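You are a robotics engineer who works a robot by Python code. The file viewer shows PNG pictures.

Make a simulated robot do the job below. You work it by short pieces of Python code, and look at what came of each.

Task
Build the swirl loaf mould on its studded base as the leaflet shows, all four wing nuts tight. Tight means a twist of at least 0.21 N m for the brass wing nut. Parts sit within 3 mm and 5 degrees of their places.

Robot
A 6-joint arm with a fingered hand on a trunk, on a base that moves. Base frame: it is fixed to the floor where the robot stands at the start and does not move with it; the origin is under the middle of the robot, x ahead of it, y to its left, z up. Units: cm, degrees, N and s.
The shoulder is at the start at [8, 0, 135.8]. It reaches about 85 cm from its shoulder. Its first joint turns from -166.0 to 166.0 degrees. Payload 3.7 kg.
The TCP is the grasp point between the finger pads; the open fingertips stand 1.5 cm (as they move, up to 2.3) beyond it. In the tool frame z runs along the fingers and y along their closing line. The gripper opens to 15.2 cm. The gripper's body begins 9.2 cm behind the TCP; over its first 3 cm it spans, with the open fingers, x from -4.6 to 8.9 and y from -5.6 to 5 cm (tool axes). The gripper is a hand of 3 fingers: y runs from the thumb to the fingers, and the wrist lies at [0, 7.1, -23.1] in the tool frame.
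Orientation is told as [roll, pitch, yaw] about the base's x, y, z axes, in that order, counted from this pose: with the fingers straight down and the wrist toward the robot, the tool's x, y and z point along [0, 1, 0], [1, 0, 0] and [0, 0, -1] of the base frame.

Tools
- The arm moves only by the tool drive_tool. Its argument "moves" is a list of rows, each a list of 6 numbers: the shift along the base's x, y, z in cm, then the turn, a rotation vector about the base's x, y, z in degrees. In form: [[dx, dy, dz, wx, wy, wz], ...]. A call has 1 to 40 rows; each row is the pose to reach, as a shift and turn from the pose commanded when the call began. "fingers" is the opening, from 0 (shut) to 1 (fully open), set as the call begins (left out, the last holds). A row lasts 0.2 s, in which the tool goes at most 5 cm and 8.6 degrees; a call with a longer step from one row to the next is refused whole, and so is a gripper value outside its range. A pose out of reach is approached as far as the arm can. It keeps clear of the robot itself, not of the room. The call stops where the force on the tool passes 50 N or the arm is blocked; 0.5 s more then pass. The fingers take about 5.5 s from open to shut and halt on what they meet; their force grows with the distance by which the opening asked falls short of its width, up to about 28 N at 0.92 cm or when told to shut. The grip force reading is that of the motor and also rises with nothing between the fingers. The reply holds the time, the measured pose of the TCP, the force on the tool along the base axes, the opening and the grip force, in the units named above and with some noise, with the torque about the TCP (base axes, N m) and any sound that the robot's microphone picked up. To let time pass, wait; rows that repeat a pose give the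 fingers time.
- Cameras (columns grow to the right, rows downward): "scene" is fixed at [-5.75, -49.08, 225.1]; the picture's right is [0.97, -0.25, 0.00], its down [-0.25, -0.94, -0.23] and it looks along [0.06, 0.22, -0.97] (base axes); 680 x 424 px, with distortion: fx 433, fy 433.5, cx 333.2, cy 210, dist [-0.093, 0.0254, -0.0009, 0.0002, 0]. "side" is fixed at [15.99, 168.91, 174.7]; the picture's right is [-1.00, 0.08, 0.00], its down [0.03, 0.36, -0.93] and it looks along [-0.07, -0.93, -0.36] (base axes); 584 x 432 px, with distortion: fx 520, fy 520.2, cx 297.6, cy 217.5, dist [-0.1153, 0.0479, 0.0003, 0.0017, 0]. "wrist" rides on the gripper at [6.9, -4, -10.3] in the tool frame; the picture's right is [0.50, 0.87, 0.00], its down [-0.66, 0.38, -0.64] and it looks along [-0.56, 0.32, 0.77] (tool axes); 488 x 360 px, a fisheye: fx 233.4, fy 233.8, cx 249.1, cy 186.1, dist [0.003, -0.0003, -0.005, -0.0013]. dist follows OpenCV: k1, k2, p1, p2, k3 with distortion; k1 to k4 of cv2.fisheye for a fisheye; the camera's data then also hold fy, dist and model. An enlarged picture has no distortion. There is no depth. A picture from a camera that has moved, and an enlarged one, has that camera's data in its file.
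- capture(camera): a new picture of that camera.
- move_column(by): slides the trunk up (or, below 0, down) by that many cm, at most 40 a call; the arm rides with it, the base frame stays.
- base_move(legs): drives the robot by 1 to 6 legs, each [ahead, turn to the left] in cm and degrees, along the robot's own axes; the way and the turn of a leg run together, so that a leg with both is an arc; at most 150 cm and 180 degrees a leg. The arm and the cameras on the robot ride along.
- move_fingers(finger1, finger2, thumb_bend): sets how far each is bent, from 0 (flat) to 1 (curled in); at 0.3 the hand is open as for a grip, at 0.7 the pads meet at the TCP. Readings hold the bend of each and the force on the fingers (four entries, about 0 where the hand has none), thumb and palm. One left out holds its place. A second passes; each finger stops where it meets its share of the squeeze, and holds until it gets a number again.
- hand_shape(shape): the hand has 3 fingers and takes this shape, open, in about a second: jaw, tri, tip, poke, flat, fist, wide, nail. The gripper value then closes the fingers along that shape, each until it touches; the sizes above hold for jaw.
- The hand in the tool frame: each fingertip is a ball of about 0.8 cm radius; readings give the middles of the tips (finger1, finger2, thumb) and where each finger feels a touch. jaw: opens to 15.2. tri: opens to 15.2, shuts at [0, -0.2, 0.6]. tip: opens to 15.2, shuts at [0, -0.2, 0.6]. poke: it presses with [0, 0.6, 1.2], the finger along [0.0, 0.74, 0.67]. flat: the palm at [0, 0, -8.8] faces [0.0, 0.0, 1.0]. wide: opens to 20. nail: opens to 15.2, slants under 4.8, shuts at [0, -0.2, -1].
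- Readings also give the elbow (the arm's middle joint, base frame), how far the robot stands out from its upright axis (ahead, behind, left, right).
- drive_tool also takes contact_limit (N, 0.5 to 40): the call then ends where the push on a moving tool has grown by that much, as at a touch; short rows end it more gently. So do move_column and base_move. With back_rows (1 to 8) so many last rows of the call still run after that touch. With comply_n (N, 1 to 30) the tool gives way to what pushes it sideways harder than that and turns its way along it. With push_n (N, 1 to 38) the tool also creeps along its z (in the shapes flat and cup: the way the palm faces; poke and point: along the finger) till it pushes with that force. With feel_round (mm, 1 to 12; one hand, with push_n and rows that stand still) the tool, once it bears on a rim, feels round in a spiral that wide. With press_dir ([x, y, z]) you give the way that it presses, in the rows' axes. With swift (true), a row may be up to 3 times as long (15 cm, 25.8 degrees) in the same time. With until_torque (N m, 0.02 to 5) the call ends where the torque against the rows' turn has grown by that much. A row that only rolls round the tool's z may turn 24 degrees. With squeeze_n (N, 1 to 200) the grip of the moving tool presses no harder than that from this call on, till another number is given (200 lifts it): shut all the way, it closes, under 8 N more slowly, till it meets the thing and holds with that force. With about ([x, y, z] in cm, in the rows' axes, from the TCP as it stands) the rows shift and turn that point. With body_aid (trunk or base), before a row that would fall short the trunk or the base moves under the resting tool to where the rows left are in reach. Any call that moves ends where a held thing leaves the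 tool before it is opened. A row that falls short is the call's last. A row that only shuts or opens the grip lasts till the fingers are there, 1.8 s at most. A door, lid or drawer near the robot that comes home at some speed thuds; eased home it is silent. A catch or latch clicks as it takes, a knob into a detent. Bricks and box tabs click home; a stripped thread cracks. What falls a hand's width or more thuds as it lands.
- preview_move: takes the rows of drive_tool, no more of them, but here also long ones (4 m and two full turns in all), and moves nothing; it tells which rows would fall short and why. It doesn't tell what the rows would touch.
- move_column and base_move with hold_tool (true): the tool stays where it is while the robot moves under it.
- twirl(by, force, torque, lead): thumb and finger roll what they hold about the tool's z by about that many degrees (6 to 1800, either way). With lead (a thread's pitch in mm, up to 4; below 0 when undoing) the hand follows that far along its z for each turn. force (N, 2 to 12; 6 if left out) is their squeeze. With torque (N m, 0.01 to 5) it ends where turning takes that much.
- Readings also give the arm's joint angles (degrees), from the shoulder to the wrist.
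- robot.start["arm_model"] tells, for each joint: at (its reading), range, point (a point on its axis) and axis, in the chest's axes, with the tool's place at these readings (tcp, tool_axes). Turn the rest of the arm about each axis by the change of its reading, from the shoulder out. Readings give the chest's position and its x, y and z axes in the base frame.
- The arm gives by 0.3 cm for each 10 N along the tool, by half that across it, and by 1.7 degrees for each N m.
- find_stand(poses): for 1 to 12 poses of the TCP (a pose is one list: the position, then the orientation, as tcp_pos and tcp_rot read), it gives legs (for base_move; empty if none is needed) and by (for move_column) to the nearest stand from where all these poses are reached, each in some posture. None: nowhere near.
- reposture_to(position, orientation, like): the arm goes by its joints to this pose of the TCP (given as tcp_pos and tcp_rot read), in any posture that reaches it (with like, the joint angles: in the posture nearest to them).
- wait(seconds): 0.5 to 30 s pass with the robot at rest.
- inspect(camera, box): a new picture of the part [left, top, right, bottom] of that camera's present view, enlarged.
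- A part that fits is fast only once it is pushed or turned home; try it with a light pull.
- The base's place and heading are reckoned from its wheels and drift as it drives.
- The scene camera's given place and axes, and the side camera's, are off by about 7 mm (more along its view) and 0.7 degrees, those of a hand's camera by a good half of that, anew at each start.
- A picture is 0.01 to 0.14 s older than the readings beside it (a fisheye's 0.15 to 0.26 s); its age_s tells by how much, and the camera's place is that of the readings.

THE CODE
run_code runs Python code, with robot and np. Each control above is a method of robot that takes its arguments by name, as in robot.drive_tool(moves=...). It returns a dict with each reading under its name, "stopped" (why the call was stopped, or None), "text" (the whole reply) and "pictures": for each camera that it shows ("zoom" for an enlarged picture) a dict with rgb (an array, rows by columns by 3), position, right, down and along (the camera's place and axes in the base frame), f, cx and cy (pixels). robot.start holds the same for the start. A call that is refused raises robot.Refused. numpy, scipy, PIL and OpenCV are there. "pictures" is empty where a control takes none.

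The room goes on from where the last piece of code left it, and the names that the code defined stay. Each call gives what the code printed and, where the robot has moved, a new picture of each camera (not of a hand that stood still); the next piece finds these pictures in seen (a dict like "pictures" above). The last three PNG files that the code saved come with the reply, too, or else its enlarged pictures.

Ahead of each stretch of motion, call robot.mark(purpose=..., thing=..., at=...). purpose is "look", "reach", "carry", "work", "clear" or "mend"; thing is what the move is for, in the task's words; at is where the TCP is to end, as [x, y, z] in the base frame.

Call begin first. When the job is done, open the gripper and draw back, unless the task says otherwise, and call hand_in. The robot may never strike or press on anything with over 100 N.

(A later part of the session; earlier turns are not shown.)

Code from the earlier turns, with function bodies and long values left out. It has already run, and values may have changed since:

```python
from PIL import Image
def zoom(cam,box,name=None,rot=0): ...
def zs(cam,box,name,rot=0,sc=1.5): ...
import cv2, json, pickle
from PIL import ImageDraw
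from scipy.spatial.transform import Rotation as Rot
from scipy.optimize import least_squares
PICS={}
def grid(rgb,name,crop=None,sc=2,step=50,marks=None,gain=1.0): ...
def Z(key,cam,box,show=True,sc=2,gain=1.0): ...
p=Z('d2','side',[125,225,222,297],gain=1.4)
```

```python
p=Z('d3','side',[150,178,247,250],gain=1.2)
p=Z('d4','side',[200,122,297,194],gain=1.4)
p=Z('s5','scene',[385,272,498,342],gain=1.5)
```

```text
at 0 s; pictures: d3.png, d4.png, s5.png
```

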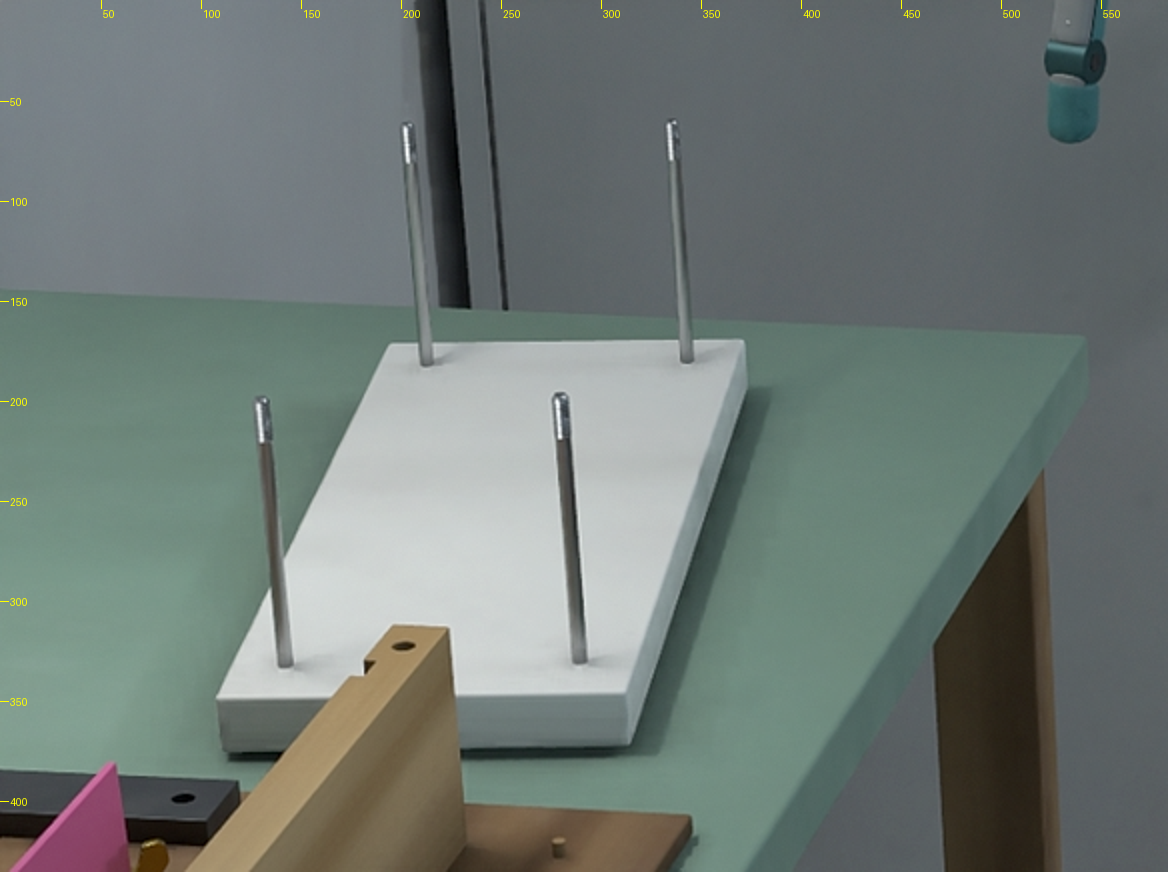

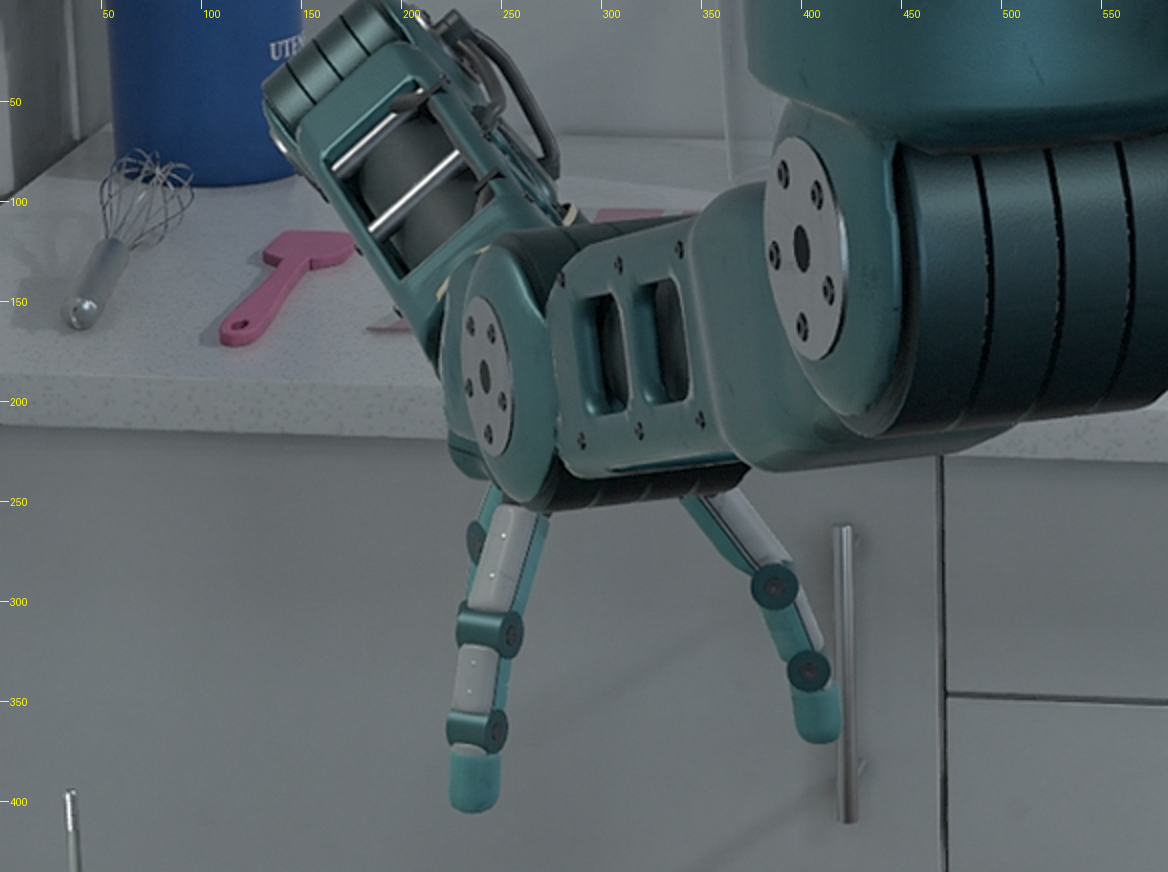

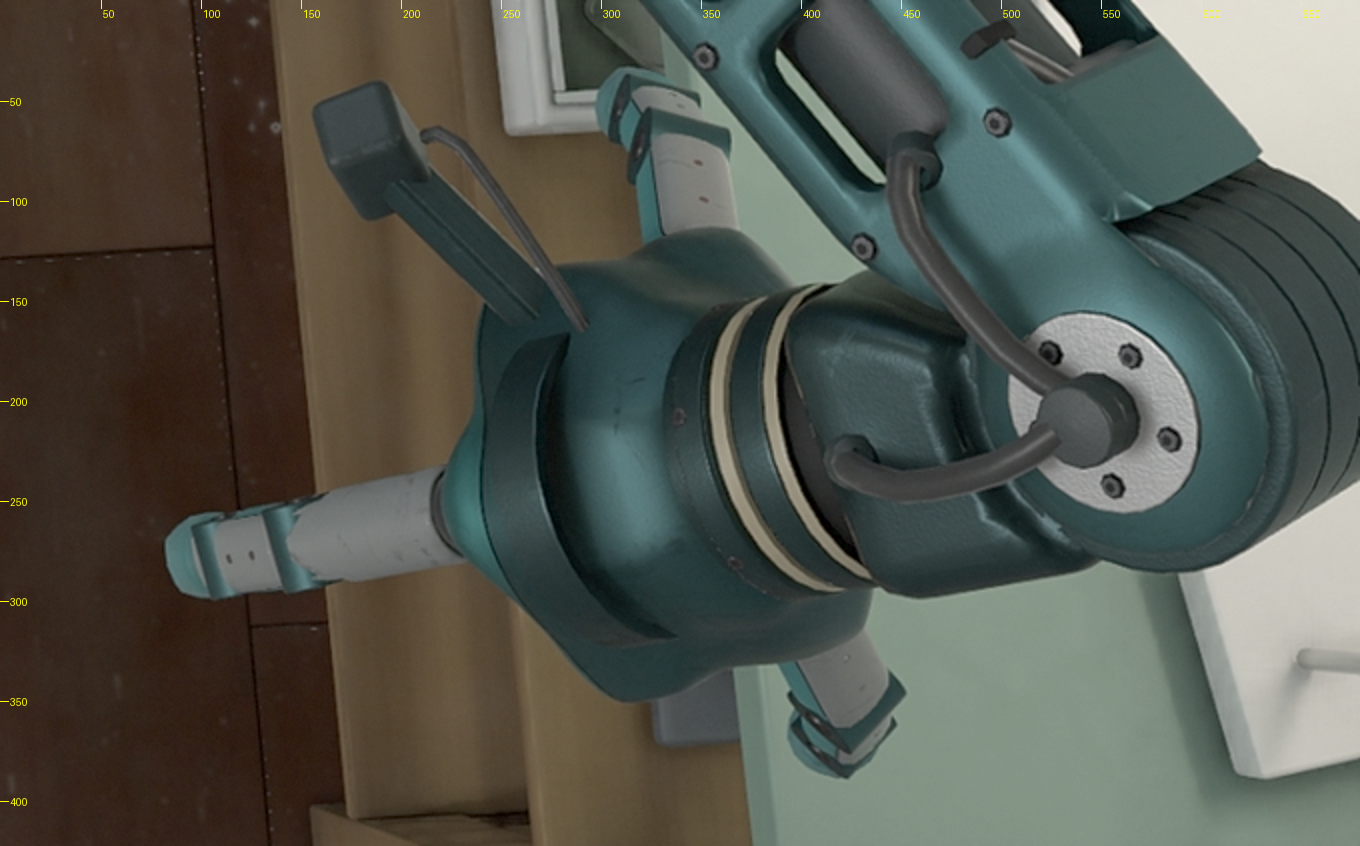

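```python
p=Z('w1','wrist',[285,185,375,262],gain=1.2)
print({k:v for k,v in p.items() if k!='rgb'})
p=Z('w2','wrist',[398,40,488,135],gain=1.2)
print({k:v for k,v in p.items() if k!='rgb'})
r=robot.capture(camera='wrist'); print({k:v for k,v in r['pictures']['wrist'].items() if k!='rgb'}); print(r['text'])
grid(r['pictures']['wrist']['rgb'],'w0.png',sc=2.5,gain=1.3)
```

```text
{'position': array([ 16.49, -48.34, 115.13]), 'right': array([0.867, 0.499, 0.001]), 'down': array([ 0.382, -0.664,  0.643]), 'along': array([ 0.321, -0.557, -0.766]), 'f': 1041.5, 'cx': -161.9, 'cy': 51.0, 'age_s': 0.208, 'cam': 'wrist'}
{'position': array([ 16.49, -48.34, 115.13]), 'right': array([0.867, 0.499, 0.001]), 'down': array([ 0.382, -0.664,  0.643]), 'along': array([ 0.321, -0.557, -0.766]), 'f': 258.8, 'cx': -67.3, 'cy': 554.9, 'age_s': 0.208, 'cam': 'wrist'}
{'position': array([ 16.49, -48.34, 115.13]), 'right': array([0.867, 0.499, 0.001]), 'down': array([ 0.382, -0.664,  0.643]), 'along': array([ 0.321, -0.557, -0.766]), 'f': 233.4, 'cx': 249.1, 'cy': 186.1, 'fy': 233.8, 'dist': array([ 0.003, -0.   , -0.005, -0.001]), 'model': 'fisheye', 'age_s': 0.208}
taken
at 0 s; pictures: w1.png, w2.png, w0.png
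```

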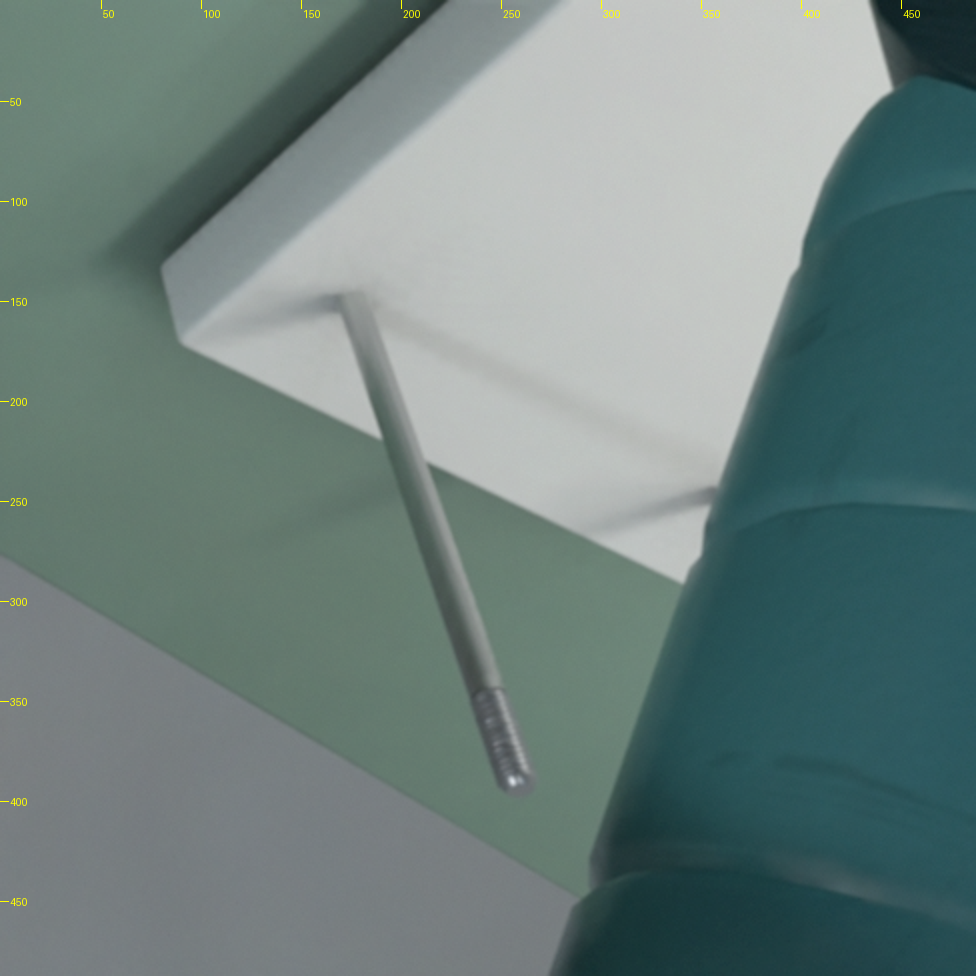

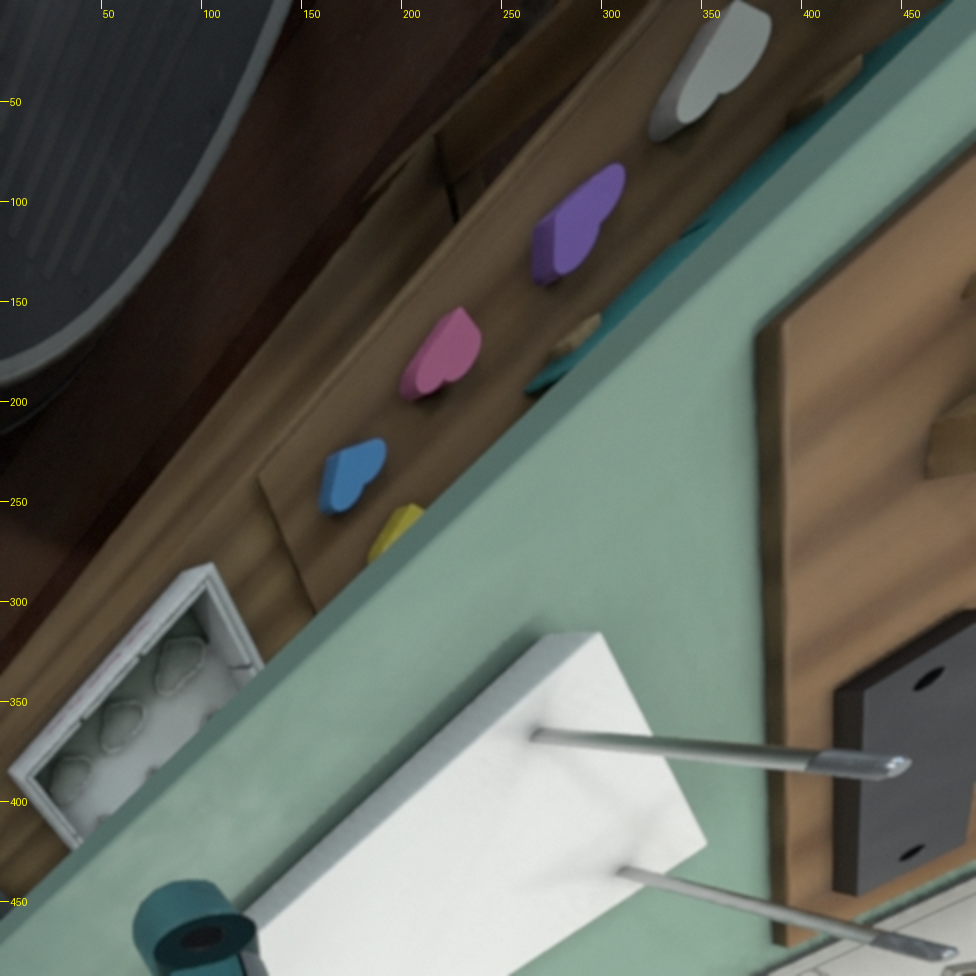

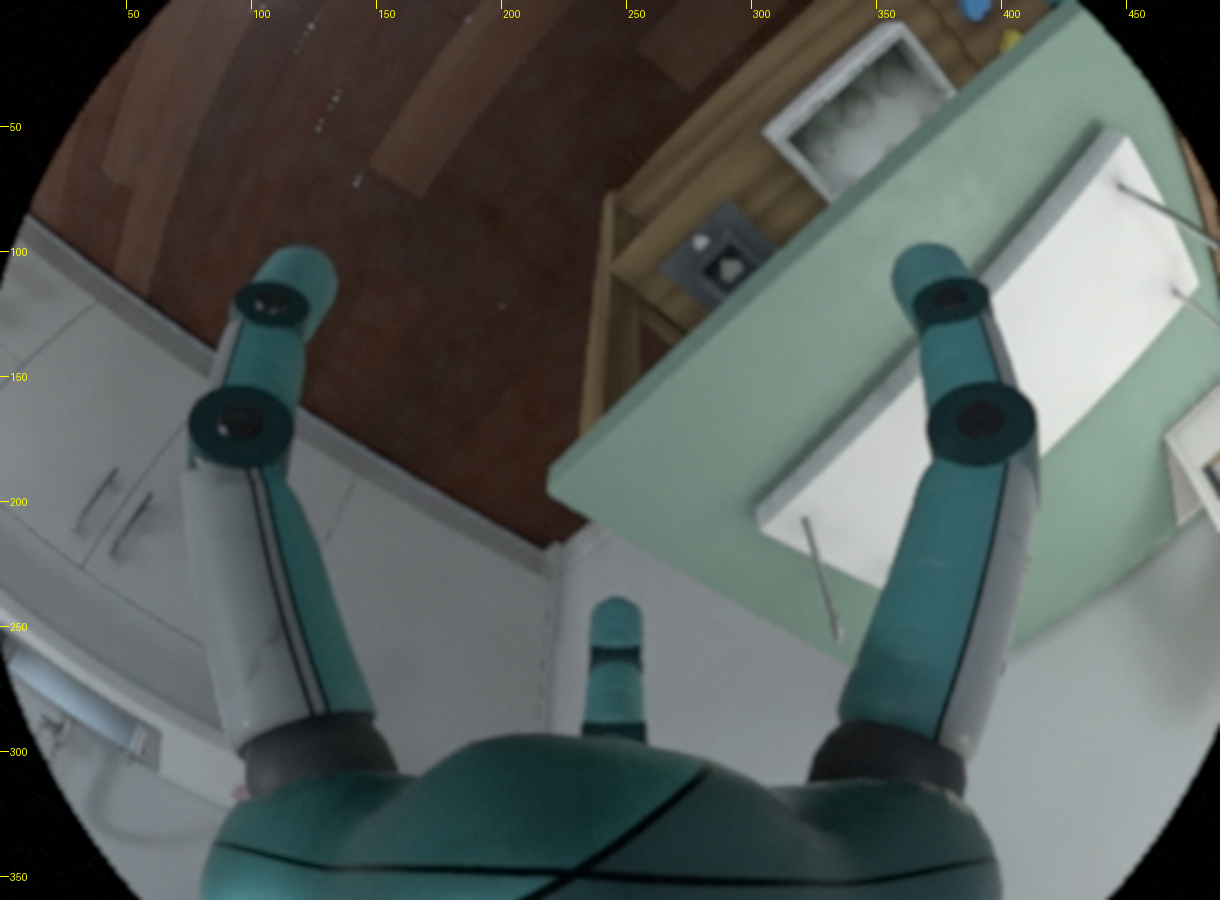

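```python
R0=np.array([[0,1,0],[1,0,0],[0,0,-1.]]).T
def Rtool(rpy): return Rot.from_euler('xyz',rpy,degrees=True).as_matrix()@R0
OBS=[]  # (pic, name, u, v, sigma px)
def ob(pic,d,sc=2,off=(0,0),sig=0.7):
    for k,(X,Y) in d.items():
        OBS[:]=[o for o in OBS if not(o[0]==pic and o[1]==k)]
        OBS.append((pic,k,(X+.5)/sc-.5+off[0],(Y+.5)/sc-.5+off[1],sig))
ob('s3',dict(tA=(443,306),bA=(323,379),tB=(830,222),bB=(683,301),kA=(232,301),kB=(722,196)))
ob('s4',dict(tC=(733,563),bC=(581,548),tD=(1133,471),bD=(953,464),kC=(543,666),kD=(1053,546)))
ob('d3',dict(tA=(560,396),bA=(580,661),tB=(262,399),bB=(285,665),tC=(672,121),bC=(687,361),tD=(407,124),bD=(426,364),kA=(627,693),kB=(217,698),kC=(744,339),kD=(389,344),w1s=(403,646)))
ob('w1',dict(tC=(516,783),bC=(354,299),kC=(181,344)),sig=1.2)
ob('w2',dict(tA=(897,765),bA=(539,735),tB=(945,953),bB=(623,872),kA=(600,632),kB=(708,843),trSW=(783,321),r1a=(929,678),r1b=(911,852)),sig=1.5)
ob('s1',dict(w1n=(415,323),w1c0=(374,269),w1c1=(442,266),w2n=(938,120),w2c0=(896,68),w2c1=(963,64),trNW=(49,220),trNE=(1087,165),
  e1c0=(136,138),e1c1=(171,121),e1c2=(335,380),e1c3=(300,398),e2c0=(1118,304),e2c1=(1157,295),e2c2=(1270,583),e2c3=(1231,593),p1n=(607,146),p2n=(779,137),n1=(190,620),n2=(234,832),n4=(1003,292),r2a=(1119,771)))
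ob('s2',dict(w1s=(526,549),w1c3=(498,615),w1c2=(570,611),w2s=(1086,323),w2c3=(1060,388),w2c2=(1132,384),trSW=(182,819),trSE=(1304,754),p1s=(706,197),p2s=(887,188),n2=(202,33),n3=(744,471),r1a=(776,673),r1b=(1140,647),r2b=(1144,307),
  r1c0=(719,621),r1c1=(1179,588),r1c2=(1198,702),r1c3=(735,735)))
ob('d1',dict(w1n=(928,411),w2n=(329,466),w2s=(748,48),w2c0=(334,497),w2c1=(269,493),w2c3=(797,30),trNW=(1116,808),trNE=(59,740),e1c0=(1093,527),e1c1=(1052,531),e1c2=(1031,390),e1c3=(1071,386),
  e2c0=(289,366),e2c1=(249,366),e2c2=(335,235),e2c3=(371,235),p1n=(650,489),p1s=(982,121),p2n=(484,480),p2s=(836,113),n4=(250,640),r1a=(1050,154),r1c0=(1074,178),r1c3=(1105,137)))
ob('d2',dict(w1n=(364,497),w1s=(706,86),w1c0=(376,527),w1c1=(310,524),w1c3=(751,68),w1c2=(697,65),w2s=(181,127),trSW=(991,254),n1=(630,633),n2=(688,529),r1a=(488,236)))
ob('d4',dict(F1=(474,790),FT=(819,722)),sig=1.5)
ob('s5',dict(FT=(203,556),F1=(634,104),F2=(826,740)),sig=2.5)
st=robot.start
Rt=Rtool(st['tcp_rot']); KNOWN={k:np.array(st['tcp_pos'])+Rt@np.array(v) for k,v in zip(['F1','F2','FT'],st['fingertips'])}
LEVEL=[['tA','tB','tC','tD'],['bA','bB','bC','bD','kA','kB','kC','kD'],['w1n','w1s','w2n','w2s']+[f'w{i}c{j}' for i in (1,2) for j in range(4)],[f'e{i}c{j}' for i in (1,2) for j in range(4)],['p1n','p1s','p2n','p2s'],['n1','n2','n3','n4'],['r1a','r1b','r2a','r2b','r1c0','r1c1','r1c2','r1c3'],['trNW','trNE','trSW','trSE']]
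VERT=[('t'+c,'b'+c) for c in 'ABCD']
CAL={'scene':np.zeros(6),'side':np.zeros(6),'wrist':np.zeros(6)}
PERR={}
def campose(p,cal=None,pe=None):
    c=(CAL if cal is None else cal)[p['cam']]
    if '_R' not in p:
        M=np.array([p['right'],p['down'],p['along']]).T
        U,_,Vt=np.linalg.svd(M); p['_R']=U@Vt
    R=p['_R']; pos=np.array(p['position'])+R@c[:3]; R=R@Rot.from_rotvec(np.radians(c[3:])).as_matrix()
    if pe is not None:
        pos=pos+pe[:3]; R=Rot.from_rotvec(np.radians(pe[3:])).as_matrix()@R
    return pos,R
def proj(p,X,cal=None,pe=None):
    pos,R=campose(p,cal,pe); q=(np.array(X,float)-pos)@R
    if p.get('model')=='fisheye':
        r=np.hypot(q[...,0],q[...,1]); th=np.arctan2(r,q[...,2]); k=p['dist']
        td=th*(1+k[0]*th**2+k[1]*th**4+k[2]*th**6+k[3]*th**8)
        return np.stack([p['f']*td*q[...,0]/r+p['cx'],p['fy']*td*q[...,1]/r+p['cy']],-1)
    x=q[...,0]/q[...,2];y=q[...,1]/q[...,2]
    if 'dist' in p:
        k=p['dist'];r2=x*x+y*y;s=1+k[0]*r2+k[1]*r2*r2
        x,y=x*s+2*k[2]*x*y+k[3]*(r2+2*x*x),y*s+k[2]*(r2+2*y*y)+2*k[3]*x*y
    return np.stack([p['f']*x+p['cx'],p.get('fy',p['f'])*y+p['cy']],-1)
def ray(p,u,v,pe=None):
    pos,R=campose(p,None,pe); d=R@np.array([(u-p['cx'])/p['f'],(v-p['cy'])/p['f'],1]); return pos,d/np.linalg.norm(d)
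def onz(key,X,Y,z,sc=2,off=(0,0)):
    o,d=ray(PICS[key],(X+.5)/sc-.5+off[0],(Y+.5)/sc-.5+off[1]); return o+d*(z-o[2])/d[2]
PT={}
DIST=[]
def bundle(verbose=True):
    names=sorted({o[1] for o in OBS}); idx={n:i for i,n in enumerate(names)}
    for n in names:
        if n not in PT:
            o=[o for o in OBS if o[1]==n][0]; c,d=ray(PICS[o[0]],o[2],o[3]); PT[n]=KNOWN.get(n,c+d*(85-c[2])/d[2])
    cams=['scene','side','wrist']
    pics=sorted({o[0] for o in OBS}); wp=sorted({PICS[k].get('pose',k) for k in pics if PICS[k]['cam']=='wrist'})
    by={k:[o for o in OBS if o[0]==k] for k in pics}
    arr={k:(np.array([idx[o[1]] for o in v]),np.array([[o[2],o[3]] for o in v]),np.array([o[4] for o in v])) for k,v in by.items()}
    x0=np.concatenate([CAL[c] for c in cams]+[PERR.get(k,np.zeros(6)) for k in wp]+[PT[n] for n in names])
    n0=18+6*len(wp)
    def un(x): return {c:x[6*i:6*i+6] for i,c in enumerate(cams)},{k:x[18+6*i:24+6*i] for i,k in enumerate(wp)},x[n0:].reshape(-1,3)
    def res(x):
        cal,pe,P=un(x); r=[]
        for k in pics:
            i,uv,s=arr[k]; r.append(((proj(PICS[k],P[i],cal,pe.get(PICS[k].get('pose',k)))-uv)/s[:,None]).ravel())
        for c in cams:
            r.append(cal[c]/(np.array([.25,.25,.35,.3,.3,.3]) if c=='wrist' else np.array([.5,.5,.9,.5,.5,.5])))
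        for k in wp: r.append(pe[k]/np.array([.04,.04,.04,.07,.07,.07]))
        for g in LEVEL:
            z=np.array([P[idx[n],2] for n in g if n in idx]); r.append((z-z.mean())/.02)
        for a,b in VERT:
            if a in idx and b in idx: r.append((P[idx[a],:2]-P[idx[b],:2])/.02)
        for n,v in KNOWN.items():
            if n in idx: r.append((P[idx[n]]-v)/.08)
        for a,b,c,d in DIST: r.append([(np.linalg.norm(P[idx[a]]-P[idx[b]])-np.linalg.norm(P[idx[c]]-P[idx[d]]))/.02])
        return np.concatenate(r)
    s=least_squares(res,x0,loss='soft_l1',f_scale=2)
    cal,pe,P=un(s.x); CAL.update({k:v.copy() for k,v in cal.items()}); PERR.update(pe)
    for n in names: PT[n]=P[idx[n]].copy()
    sd=np.sqrt(np.diag(np.linalg.pinv(s.jac.T@s.jac)))
    global SD; SD={n:sd[n0+3*idx[n]:n0+3*idx[n]+3] for n in names}
    if verbose:
        print('cost',s.cost,len(s.fun)-len(x0)); 
        for i,c in enumerate(cams): print(c,CAL[c],sd[6*i:6*i+6])
        for o in OBS:
            e=proj(PICS[o[0]],PT[o[1]],None,PERR.get(PICS[o[0]].get('pose',o[0])))-o[2:4]
            if np.linalg.norm(e)>2.2*o[4]: print('  res',o[0],o[1],e)
PICS['w1']['pose']=PICS['w2']['pose']='P0'
DIST=[('tA','tC','tB','tD'),('tA','tC','w1n','w1s'),('tA','tC','w2n','w2s'),('tA','tB','tC','tD'),('tA','tB','r1a','r1b'),('tA','tB','r2a','r2b'),('tA','tD','tB','tC')]
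bundle()
for n in sorted(PT): print(n,PT[n],SD[n])
for a,b,c,d in DIST: print(a,b,np.linalg.norm(PT[a]-PT[b]))
```

```text
cost 24.98325689100807 147
scene [ 0.322  0.087  0.849  0.058 -0.142 -0.211] [0.212 0.213 0.403 0.075 0.096 0.115]
side [ 0.094 -0.464  0.212 -0.257 -0.055 -0.143] [0.436 0.193 0.756 0.041 0.106 0.066]
wrist [ 0.336  0.062 -0.745 -0.159 -0.13   0.014] [0.109 0.14  0.142 0.164 0.15  0.15 ]
F1 [ 24.771 -47.947 104.053] [0.069 0.073 0.073]
F2 [ 24.699 -62.597 104.214] [0.071 0.078 0.079]
FT [ 12.097 -55.26  104.115] [0.07  0.071 0.075]
bA [ 42.468 -35.215  88.41 ] [0.112 0.115 0.123]
bB [ 52.83  -35.606  88.41 ] [0.137 0.124 0.123]
bC [ 41.324 -65.675  88.412] [0.108 0.111 0.123]
bD [ 51.683 -66.072  88.408] [0.133 0.122 0.124]
e1c0 [46.508 15.289 94.624] [0.179 0.247 0.117]
e1c1 [47.628 15.53  94.634] [0.181 0.248 0.117]
e1c2 [49.669  6.562 94.636] [0.172 0.223 0.117]
e1c3 [48.539  6.295 94.628] [0.17  0.221 0.117]
e2c0 [72.077  3.27  94.629] [0.222 0.229 0.118]
e2c1 [73.25   3.247 94.635] [0.225 0.23  0.118]
e2c2 [73.21  -5.951 94.633] [0.216 0.207 0.118]
e2c3 [72.075 -5.941 94.625] [0.213 0.206 0.118]
kA [ 40.662 -32.508  88.398] [0.115 0.121 0.123]
kB [ 54.862 -33.045  88.399] [0.146 0.133 0.124]
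kC [ 39.324 -68.257  88.405] [0.108 0.118 0.124]
kD [ 53.522 -68.723  88.401] [0.141 0.135 0.124]
n1 [46.089  3.246 87.609] [0.162 0.213 0.127]
n2 [45.258 -3.503 87.609] [0.151 0.191 0.127]
n3 [ 56.09  -20.072  87.609] [0.162 0.16  0.129]
n4 [73.053  7.336 87.61 ] [0.23  0.242 0.128]
p1n [59.648 11.731 94.439] [0.201 0.243 0.118]
p1s [ 54.6   -13.812  94.435] [0.159 0.171 0.118]
p2n [64.554 10.779 94.435] [0.211 0.243 0.118]
p2s [ 59.494 -14.799  94.435] [0.171 0.172 0.118]
r1a [ 54.958 -25.959  87.685] [0.15  0.145 0.126]
r1b [ 65.16  -27.785  87.677] [0.178 0.154 0.127]
r1c0 [ 53.878 -24.104  87.671] [0.151 0.149 0.127]
r1c1 [ 66.83  -26.429  87.677] [0.187 0.16  0.127]
r1c2 [ 66.177 -29.708  87.677] [0.183 0.154 0.127]
r1c3 [ 53.251 -27.376  87.675] [0.146 0.142 0.126]
r2a [71.035 -8.157 87.676] [0.213 0.199 0.127]
r2b [ 68.797 -18.277  87.677] [0.198 0.176 0.127]
tA [ 42.469 -35.213  98.524] [0.111 0.114 0.111]
tB [ 52.827 -35.604  98.523] [0.137 0.123 0.111]
tC [ 41.32  -65.682  98.526] [0.107 0.11  0.111]
tD [ 51.68  -66.072  98.527] [0.132 0.121 0.111]
trNE [77.563 11.141 86.611] [0.246 0.256 0.13 ]
trNW [46.288 17.269 86.611] [0.183 0.254 0.129]
trSE [ 69.103 -31.737  86.611] [0.191 0.155 0.13 ]
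trSW [ 37.819 -25.627  86.612] [0.114 0.133 0.128]
w1c0 [51.818  9.592 94.652] [0.181 0.232 0.116]
w1c1 [53.742  9.212 94.647] [0.184 0.232 0.116]
w1c2 [ 47.097 -24.126  94.648] [0.132 0.141 0.115]
w1c3 [ 45.215 -23.746  94.645] [0.128 0.14  0.115]
w1n [52.463  7.701 94.651] [0.179 0.225 0.116]
w1s [ 46.528 -22.204  94.657] [0.131 0.144 0.115]
w2c0 [68.447 11.935 94.647] [0.222 0.249 0.116]
w2c1 [70.364 11.569 94.649] [0.227 0.25  0.116]
w2c2 [ 63.925 -21.842  94.65 ] [0.179 0.162 0.116]
w2c3 [ 62.015 -21.451  94.643] [0.172 0.161 0.116]
w2n [69.074 10.048 94.653] [0.222 0.242 0.116]
w2s [ 63.332 -19.896  94.656] [0.176 0.165 0.116]
tA tC 30.490172353389124
tA tC 30.490172353389124
tA tC 30.490172353389124
tA tB 10.365405455115072
tA tB 10.365405455115072
tA tB 10.365405455115072
tA tD 32.20359986693852
at 0 s; pictures: none, as the robot has not moved
```

```python
AM=robot.start['arm_model']; Q0=np.array(AM['at']); RNG=np.array(AM['range']); AP=np.array(AM['point']); AX=np.array(AM['axis'])
JI=[0,1,3,4,5,6]
def fk(q):
    R=np.eye(3);t=np.zeros(3);pts=[]
    for i in range(7):
        pts.append(R@AP[i]+t)
        if i==2: continue
        Ri=Rot.from_rotvec(AX[i]/np.linalg.norm(AX[i])*np.radians(q[i]-Q0[i])).as_matrix()
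        t=t+R@(AP[i]-Ri@AP[i]); R=R@Ri
    return R@np.array(AM['tcp'])+t,R@np.array(AM['tool_axes']).T,np.array(pts)
def ik(pos,Rm,chest,head,q0=None):
    Rc=Rot.from_euler('z',head,degrees=True).as_matrix()
    p=Rc.T@(np.array(pos)-chest); Rr=Rc.T@Rm
    if q0 is None: q0=np.array([-np.degrees(np.arctan2(p[1],p[0]-8)),40,0,60,0,-60,0.])
    def f(x):
        q=np.zeros(7);q[JI]=x;a,b,_=fk(q)
        return np.r_[a-p,20*Rot.from_matrix(b@Rr.T).as_rotvec()]
    s=least_squares(f,np.clip(np.array(q0)[JI],RNG[JI,0]+.1,RNG[JI,1]-.1),bounds=(RNG[JI,0],RNG[JI,1]),max_nfev=60)
    q=np.zeros(7);q[JI]=s.x
    return q,np.linalg.norm(s.fun),(Rc@fk(q)[2].T).T+chest
sc=robot.capture(camera='scene')['pictures']['scene']; sc['cam']='scene'
def rawz(u,v,z,p=sc):
    K=np.array([[p['f'],0,p['cx']],[0,p['fy'],p['cy']],[0,0,1]]); x=cv2.undistortPoints(np.array([[[u,v]]],float),K,np.array(p['dist']))[0,0]
    o,R=campose(p); d=R@np.r_[x,1]; return o+d*(z-o[2])/d[2]
print('table',rawz(418,82,86),rawz(451,367,86))
print('other table',rawz(139,287,88),rawz(157,0,88))
p=Z('t1','scene',[230,40,480,380],gain=1.8)
p=Z('t2','side',[100,230,420,432],gain=1.8)
poses={'w1':((49.5,-7.3,93),169),'w2':((66.2,-4.9,93),169),'W1':((41.9,-50.4,106),178),'W1d':((41.9,-50.4,95),178),'W2':((52.3,-50.8,95),178),'e1':((48.1,10.9,93),193),'e2':((72.6,-1.3,93),180),
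'EN':((47.6,-37.2,104),88),'ES':((46.6,-64,95),88),'r1':((60,-26.9,88),80),'r2':((69.9,-13.2,88),167.5),'n4':((73,7.3,88),205),'n1':((46,3.2,88),200),'D':((51.7,-66,98),128),'D+':((51.7,-66,98),188),'D-':((51.7,-66,98),68),'A':((42.5,-35.2,98),150),'A+':((42.5,-35.2,98),210),'A-':((42.5,-35.2,98),90)}
for ch,hd in [((7,-20,128),-11),((7,-20,136),-11)]:
  print(ch)
  for k,(p_,y) in poses.items():
    q,e,pts=ik(p_,Rtool([0,0,y]),np.array(ch,float),hd); print(k,q.round(),round(e,2),pts[3].round())
```

```text
table [43.578 20.94  86.   ] [ 25.347 -74.05   86.   ]
other table [-63.426 -26.477  88.   ] [-42.186  78.752  88.   ]
(7, -20, 128)
w1 [ -40.   18.    0.  127.  -26. -110. -157.] 0.0 [ 27. -15.  97.]
w2 [ -33.   40.    0.   85.  -20.  -90. -153.] 0.0 [ 38. -12. 104.]
W1 [  50.   33.    0.  127.   47. -115.  162.] 5.35 [ 25. -40. 101.]
W1d [  44.   24.    0.  121.   34. -115.  150.] 0.0 [ 25. -36.  98.]
W2 [  33.   33.    0.  104.   26. -103.  152.] 0.0 [ 30. -36. 101.]
e1 [ -60.   29.    0.  106.  -23. -101. -155.] 0.0 [ 28.  -7. 100.]
e2 [ -33.   52.    0.   60.  -14.  -74. -159.] 0.0 [ 42. -11. 110.]
EN [  -4.   27.    0.  130.  -64. -115. -151.] 7.02 [ 33. -24.  99.]
ES [  37.   41.    0.   87.  -27.  -97. -147.] 0.0 [ 32. -40. 105.]
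r1 [ -13.   32.    0.   85.  -46. -115. -101.] 1.66 [ 36. -21. 101.]
r2 [ -23.   38.    0.   76.  -16.  -78. -158.] 0.0 [ 38. -17. 103.]
n4 [ -38.   73.    0.    2.   -7.  -35. -172.] 0.84 [ 45.  -6. 121.]
n1 [ -53.   14.    0.  119.  -14.  -95. -164.] 0.0 [ 23. -14.  96.]
D [  38.   48.    0.   79.   -4.  -87. -172.] 2.3 [ 33. -43. 108.]
D+ [ 46.  55.   0.  65.  36. -98. 127.] 0.0 [ 31. -47. 111.]
D- [  33.   56.    0.   63.  -37.  -99. -124.] 0.0 [ 37. -42. 112.]
A [  16.   12.    0.  147.   -1. -115. -172.] 3.48 [ 24. -26.  95.]
A+ [  31.   11.    0.  142.   50. -115.  148.] 4.93 [ 22. -28.  95.]
A- [  -1.   11.    0.  141.  -54. -115. -143.] 5.7 [ 24. -23.  95.]
(7, -20, 136)
w1 [ -40.    9.    0.  118.  -25.  -95. -149.] 0.0 [ 23. -17. 103.]
w2 [ -33.   35.    0.   77.  -21.  -77. -149.] 0.0 [ 35. -13. 110.]
W1 [  45.   26.    0.  124.   37. -115.  153.] 1.51 [ 25. -37. 107.]
W1d [  44.   16.    0.  114.   32. -101.  141.] 0.0 [ 22. -32. 104.]
W2 [ 33.  26.   0.  97.  25. -91. 146.] 0.0 [ 28. -34. 107.]
e1 [ -60.   22.    0.   98.  -22.  -87. -149.] 0.0 [ 25.  -9. 106.]
e2 [ -33.   49.    0.   48.  -16.  -60. -155.] 0.0 [ 41. -11. 116.]
EN [   2.   19.    0.  126.  -50. -115. -138.] 3.81 [ 29. -25. 105.]
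ES [  37.   35.    0.   80.  -27.  -85. -141.] 0.0 [ 30. -38. 110.]
r1 [ -13.   30.    0.   74.  -41. -108.  -90.] 0.0 [ 35. -21. 108.]
r2 [ -23.   36.    0.   64.  -17.  -63. -153.] 0.0 [ 37. -17. 110.]
n4 [ -38.   61.    0.   11.   -7.  -29. -172.] 1.83 [ 43.  -7. 122.]
n1 [ -53.    8.    0.  108.  -14.  -79. -160.] 0.0 [ 21. -16. 103.]
D [  38.   42.    0.   73.   -6.  -75. -172.] 1.93 [ 32. -41. 113.]
D+ [ 46.  50.   0.  57.  36. -88. 120.] 0.0 [ 30. -45. 117.]
D- [  33.   51.    0.   55.  -37.  -89. -117.] 0.0 [ 36. -41. 117.]
A [  12.    2.    0.  140.   -7. -103. -172.] 1.8 [ 19. -23. 102.]
A+ [  28.    7.    0.  133.   42. -115.  139.] 0.62 [ 21. -26. 103.]
A- [   2.    7.    0.  132.  -45. -115. -133.] 1.62 [ 22. -23. 103.]
at 0 s; pictures: t1.png, t2.png
```

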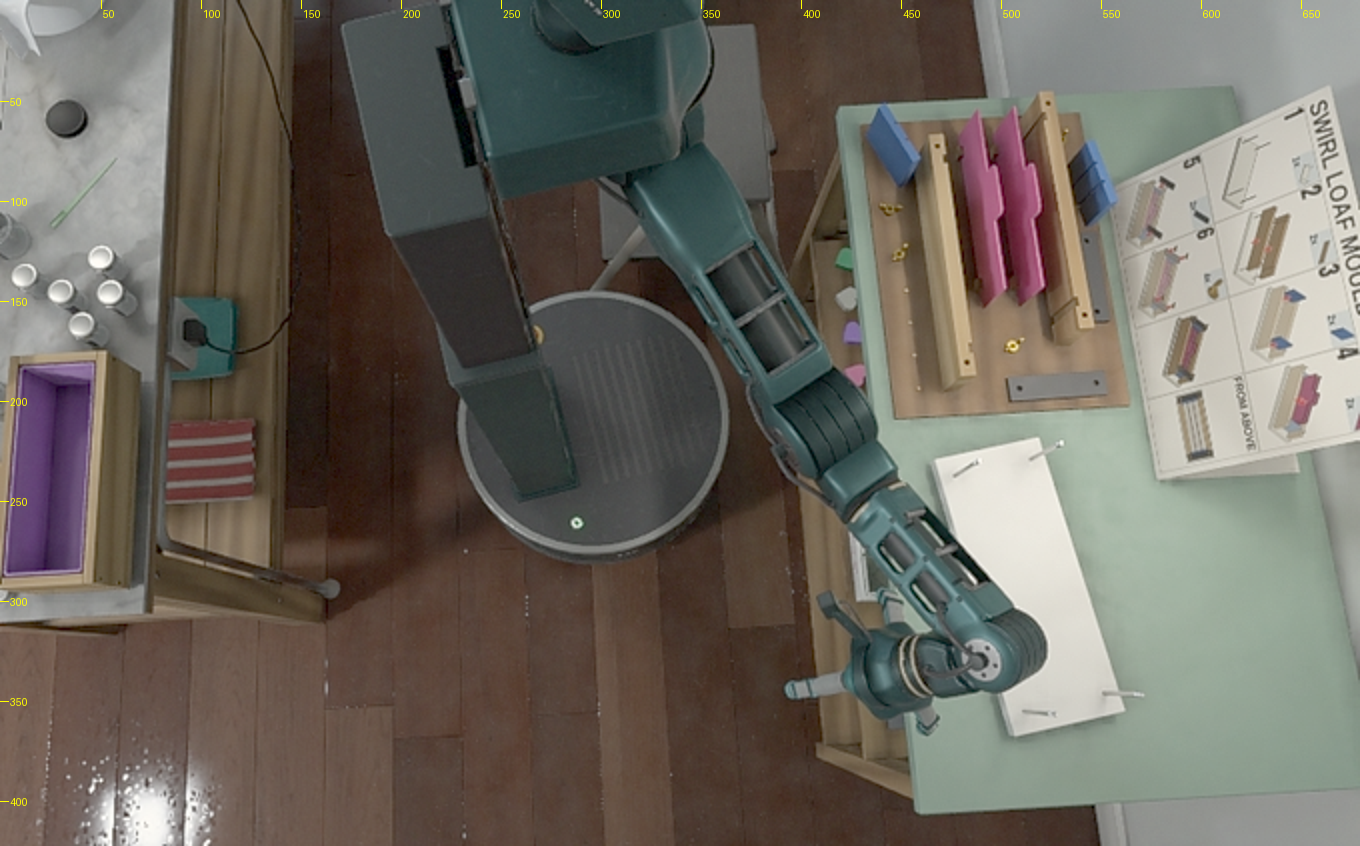

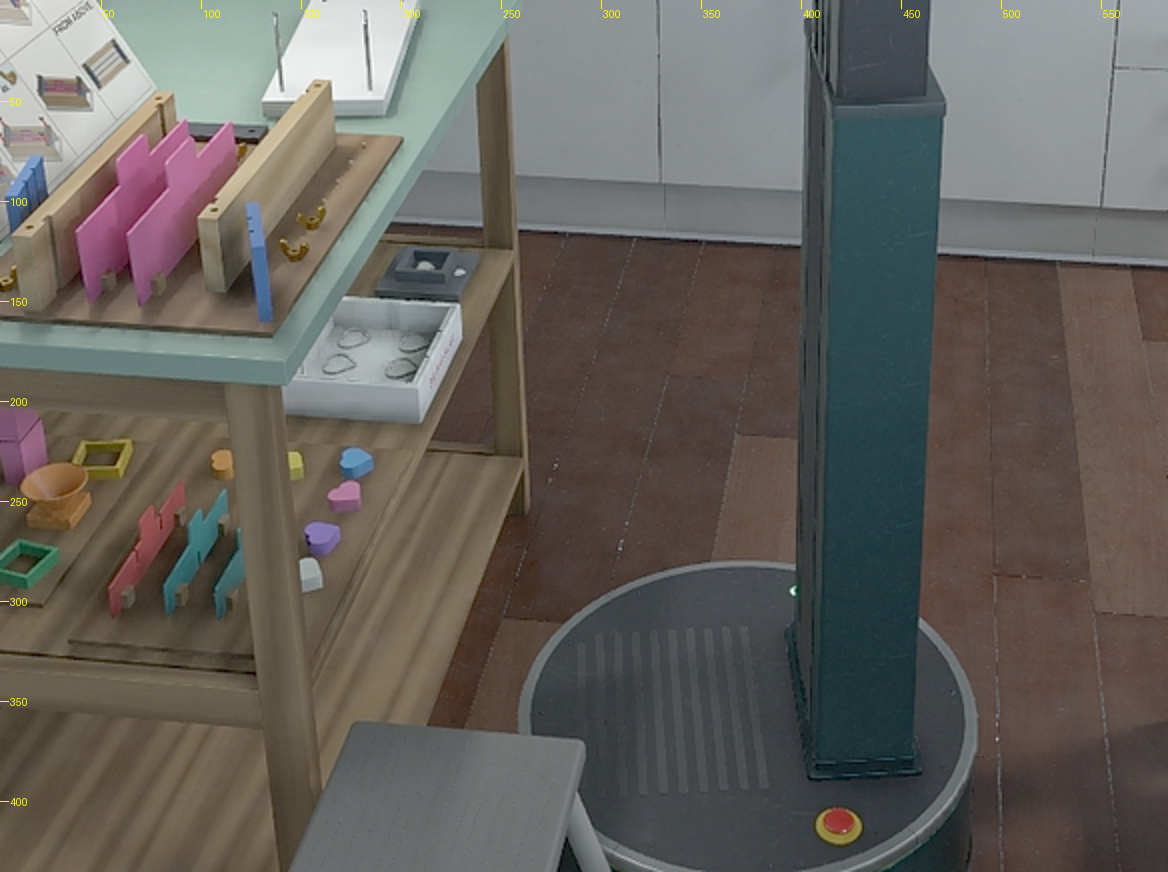

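```python
for z in (15,20,25):
    a=np.array([onz('t1',*uv,z) for uv in [(458,425),(728,418),(592,291),(594,553)]]); b=np.array([onz('t2',*uv,z) for uv in [(519,715),(976,715),(745,562)]])
    print(z,a[:,:2].round(1).tolist(),b[:,:2].round(1).tolist())
print('leg foot',onz('t2',529,514,0),onz('t1',816,752,0))
n=np.array([np.cos(np.radians(-10.9)),np.sin(np.radians(-10.9))])
print('edge',n@[43.578,20.94],'leg',n@onz('t2',529,514,0)[:2])
for z in (10,14,18): print(z,n@onz('t2',521,458,z)[:2],n@onz('t2',428,720,z)[:2],n@onz('t1',806,580,z)[:2])
def yawrange(pos,ch,hd,ys):
    out=[];q=None
    for y in ys:
        az=np.degrees(np.arctan2(pos[1]-ch[1]-8*np.sin(np.radians(hd)),pos[0]-ch[0]-8*np.cos(np.radians(hd))))
        rel=(y-az)%360
        q0=np.array([hd-az,30,0,80,25 if rel>180 else -25,-80,140 if rel>180 else -140.])
        q,e,_=ik(pos,Rtool([0,0,y]),np.array(ch,float),hd,q0); out.append('#' if e<.05 else '.')
    return ''.join(out)
ys=list(range(0,360,10))
P={'w1':(49.5,-7.3,93),'w1u':(49.5,-7.3,106),'w2':(66.2,-4.9,93),'w2u':(66.2,-4.9,106),'W1u':(41.9,-50.4,106),'W1d':(41.9,-50.4,95),'W2u':(52.3,-50.8,106),'e1':(48.1,10.9,93),'e2':(72.6,-1.3,93),'ENu':(47.6,-37.2,105),'ES':(46.6,-64,95),'r1':(60,-26.9,88),'r2':(69.9,-13.2,88),'n4':(73,7.3,88),'n1':(46,3.2,88),'A':(42.5,-35.2,99),'B':(52.8,-35.6,99),'C':(41.3,-65.7,99),'D':(51.7,-66,99)}
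print('     ',''.join(str(y//100) if y%100==0 else ' ' for y in ys))
for k,v in P.items():
    print('%5s'%k,' | '.join(yawrange(v,(7.8,-12.9,h),-59,ys) for h in (120,134,147)))
```

```text
15 [[-26.5, 7.6], [27.3, -4.7], [7.0, 28.9], [-5.9, -24.6]] [[27.1, -11.5], [-28.6, -7.4], [-3.0, -38.9]]
20 [[-26.0, 6.2], [26.5, -5.7], [6.7, 27.1], [-5.9, -25.2]] [[26.8, -5.9], [-27.2, -1.9], [-2.4, -32.4]]
25 [[-25.5, 4.9], [25.7, -6.8], [6.4, 25.2], [-5.9, -25.8]] [[26.4, -0.3], [-25.8, 3.6], [-1.8, -25.9]]
leg foot [ 27.859 -72.571   0.   ] [ 28.084 -73.372   0.   ]
edge 38.832138205677296 leg 41.07908497773461
10 42.0367281705701 41.38471619946408 41.172719449845914
14 40.623189723840326 39.98697879261626 40.47803354762925
18 39.20965127711055 38.58924138576844 39.783347645412576
      0         1         2         3     
   w1 .................................... | .............######..#######........ | .........###########.###########....
  w1u .................................... | .................................... | .............######..#######........
   w2 ...........########..########...#... | ..........#########..#########...... | ...............#####.####...........
  w2u ..............#####..#####.......... | ...........########..########...#... | ..........#########..#########......
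  W1u .................................... | ............#..#.................... | ......#######..#######..............
  W1d .................................... | ......#######..#######.............. | ..###########..##########...........
  W2u .................................... | ........######..######.............. | ....##########..#########......#..#.
   e1 ..................###...####........ | .............#########.#########.... | .........#############.#############
   e2 ..............#####..######......... | ................####.###............ | ....................................
  ENu .................................... | .................................... | ........#######..#######............
   ES .....#######..########.............. | ...##########.##########............ | .......######.######................
   r1 ..........#######..######........... | ......###########.###########....... | .........########.#########.........
   r2 .........#########..#########....... | ............#######.######.......... | ....................................
   n4 ...................#.##............. | .................................... | ....................................
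   n1 .................####..####......... | .............########..########..... | #####################.##############
    A .................................... | ............###..###................ | .......########..########...........
    B .................................... | ..........#####..######............. | ......##########.##########.........
    C ......######..######................ | ..##########..#########............# | ...#########.#########..............
    D .....########.########.............. | ......#######.#######............... | ..........###.###...................
at 0 s; pictures: none, as the robot has not moved
```

```python
for n_,pic,a,b in [('n1','s1',(154,602),(239,609)),('n3','s2',(719,484),(790,439)),('n2','s1',(266,789),None),('n4','s1',(1026,243),None)]:
    for z in (88.7,89.0):
        A=onz(pic,*a,z); B=onz(pic,*b,z) if b else PT[n_]
        print(n_,z,np.degrees(np.arctan2(*(A-B)[1::-1]))%180,np.linalg.norm((A-B)[:2]),((A+B)/2-PT[n_])[:2] if b else '')
def ikn(pos,y,ch,hd):
    az=np.degrees(np.arctan2(pos[1]-ch[1]-8*np.sin(np.radians(hd)),pos[0]-ch[0]-8*np.cos(np.radians(hd))))
    return ik(pos,Rtool([0,0,y]),np.array(ch,float),hd,np.array([hd-az,30,0,80,-25,-80,-140.]))
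NEED={'w1':((49.5,-7.3,94.6),109),'w1u':((49.5,-7.3,98),109),'w2':((65.7,-7.4,94.6),109),'w2u':((65.7,-7.4,106),109),'W1u':((41.9,-50.4,107.3),118),'W1d':((41.9,-50.4,96.4),118),'W2u':((52.3,-53.3,107.3),118),'W2d':((52.3,-53.3,96.4),118),'e1':((48.1,10.9,94.6),193),'e2':((72.6,-1.3,94.6),180),'ENu':((47.6,-37.2,105.2),88),'ESu':((46.6,-64,105),88),'ES':((46.6,-64,96),88),
'p1':((57.1,-1,96.8),109),'p1u':((57.1,-1,100),109),'p2':((62,-2,96.8),109),'Pu':((45.7,-50.6,107.5),118),'r1':((60,-26.9,88.8),80),'r2':((69.9,-13.2,88.8),167.5),'n4':((73,7.3,88.5),175),'A':((42.5,-35.2,100),85),'D':((51.7,-66,99),55)}
Hs=list(range(112,149,3))
print(Hs)
for k,(v,y) in NEED.items():
    print('%5s'%k,' | '.join(''.join('#' if ikn(v,y,(sx-8,sy,h),0)[1]<.05 else '.' for h in Hs) for sx,sy in [(12,-20),(13,-18),(14,-16),(12,-16)]))
```

```text
n1 88.7 160.46769341932892 2.4985458640926055 [-0.102 -0.028]
n1 89.0 160.46769341932898 2.493016243784046 [-0.216 -0.143]
n3 88.7 17.736988337621057 2.502877068184887 [-0.109 -0.038]
n3 89.0 17.73698833762117 2.497337862335211 [-0.245 -0.103]
n2 88.7 36.863059659719745 1.1575696652691427 
n2 89.0 36.09999027087256 1.004905772048916 
n4 88.7 56.61580342322677 1.0848701620894894 
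n4 89.0 61.5578114543531 0.8860060716819294 
[112, 115, 118, 121, 124, 127, 130, 133, 136, 139, 142, 145, 148]
   w1 ..........### | ..........### | ..........### | ..........###
  w1u ...........## | ...........## | ...........## | ...........##
   w2 ....#######.. | ....########. | .....######## | ....########.
  w2u .......###### | ........##### | .........#### | .......######
  W1u ........##### | ........##### | ..........### | ........#####
  W1d .....######## | ....######### | ......####### | ....#########
  W2u ....######### | ....######### | ...########## | ..###########
  W2d .############ | ############# | ############# | #############
   e1 ...########## | ...########## | ....######### | ...##########
   e2 ##########... | ###########.. | ############. | ###########..
  ENu ...........## | ..........### | ..........### | ..........###
  ESu ############# | ############# | ############# | #############
   ES ############# | ############# | ############# | ############.
   p1 .........#### | .........#### | .........#### | .........####
  p1u ..........### | ..........### | ..........### | ..........###
   p2 .......###### | .......###### | ........##### | .......######
   Pu .......###### | .......###### | .......###### | ......#######
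   r1 ......######. | ......####### | ......####### | .....#######.
   r2 ###########.. | ############. | ############. | ###########..
   n4 #............ | #####........ | #######...... | #####........
    A ..........### | ..........### | .........#### | .........####
    D ########..... | .######...... | ............. | .............
at 0 s; pictures: none, as the robot has not moved
```

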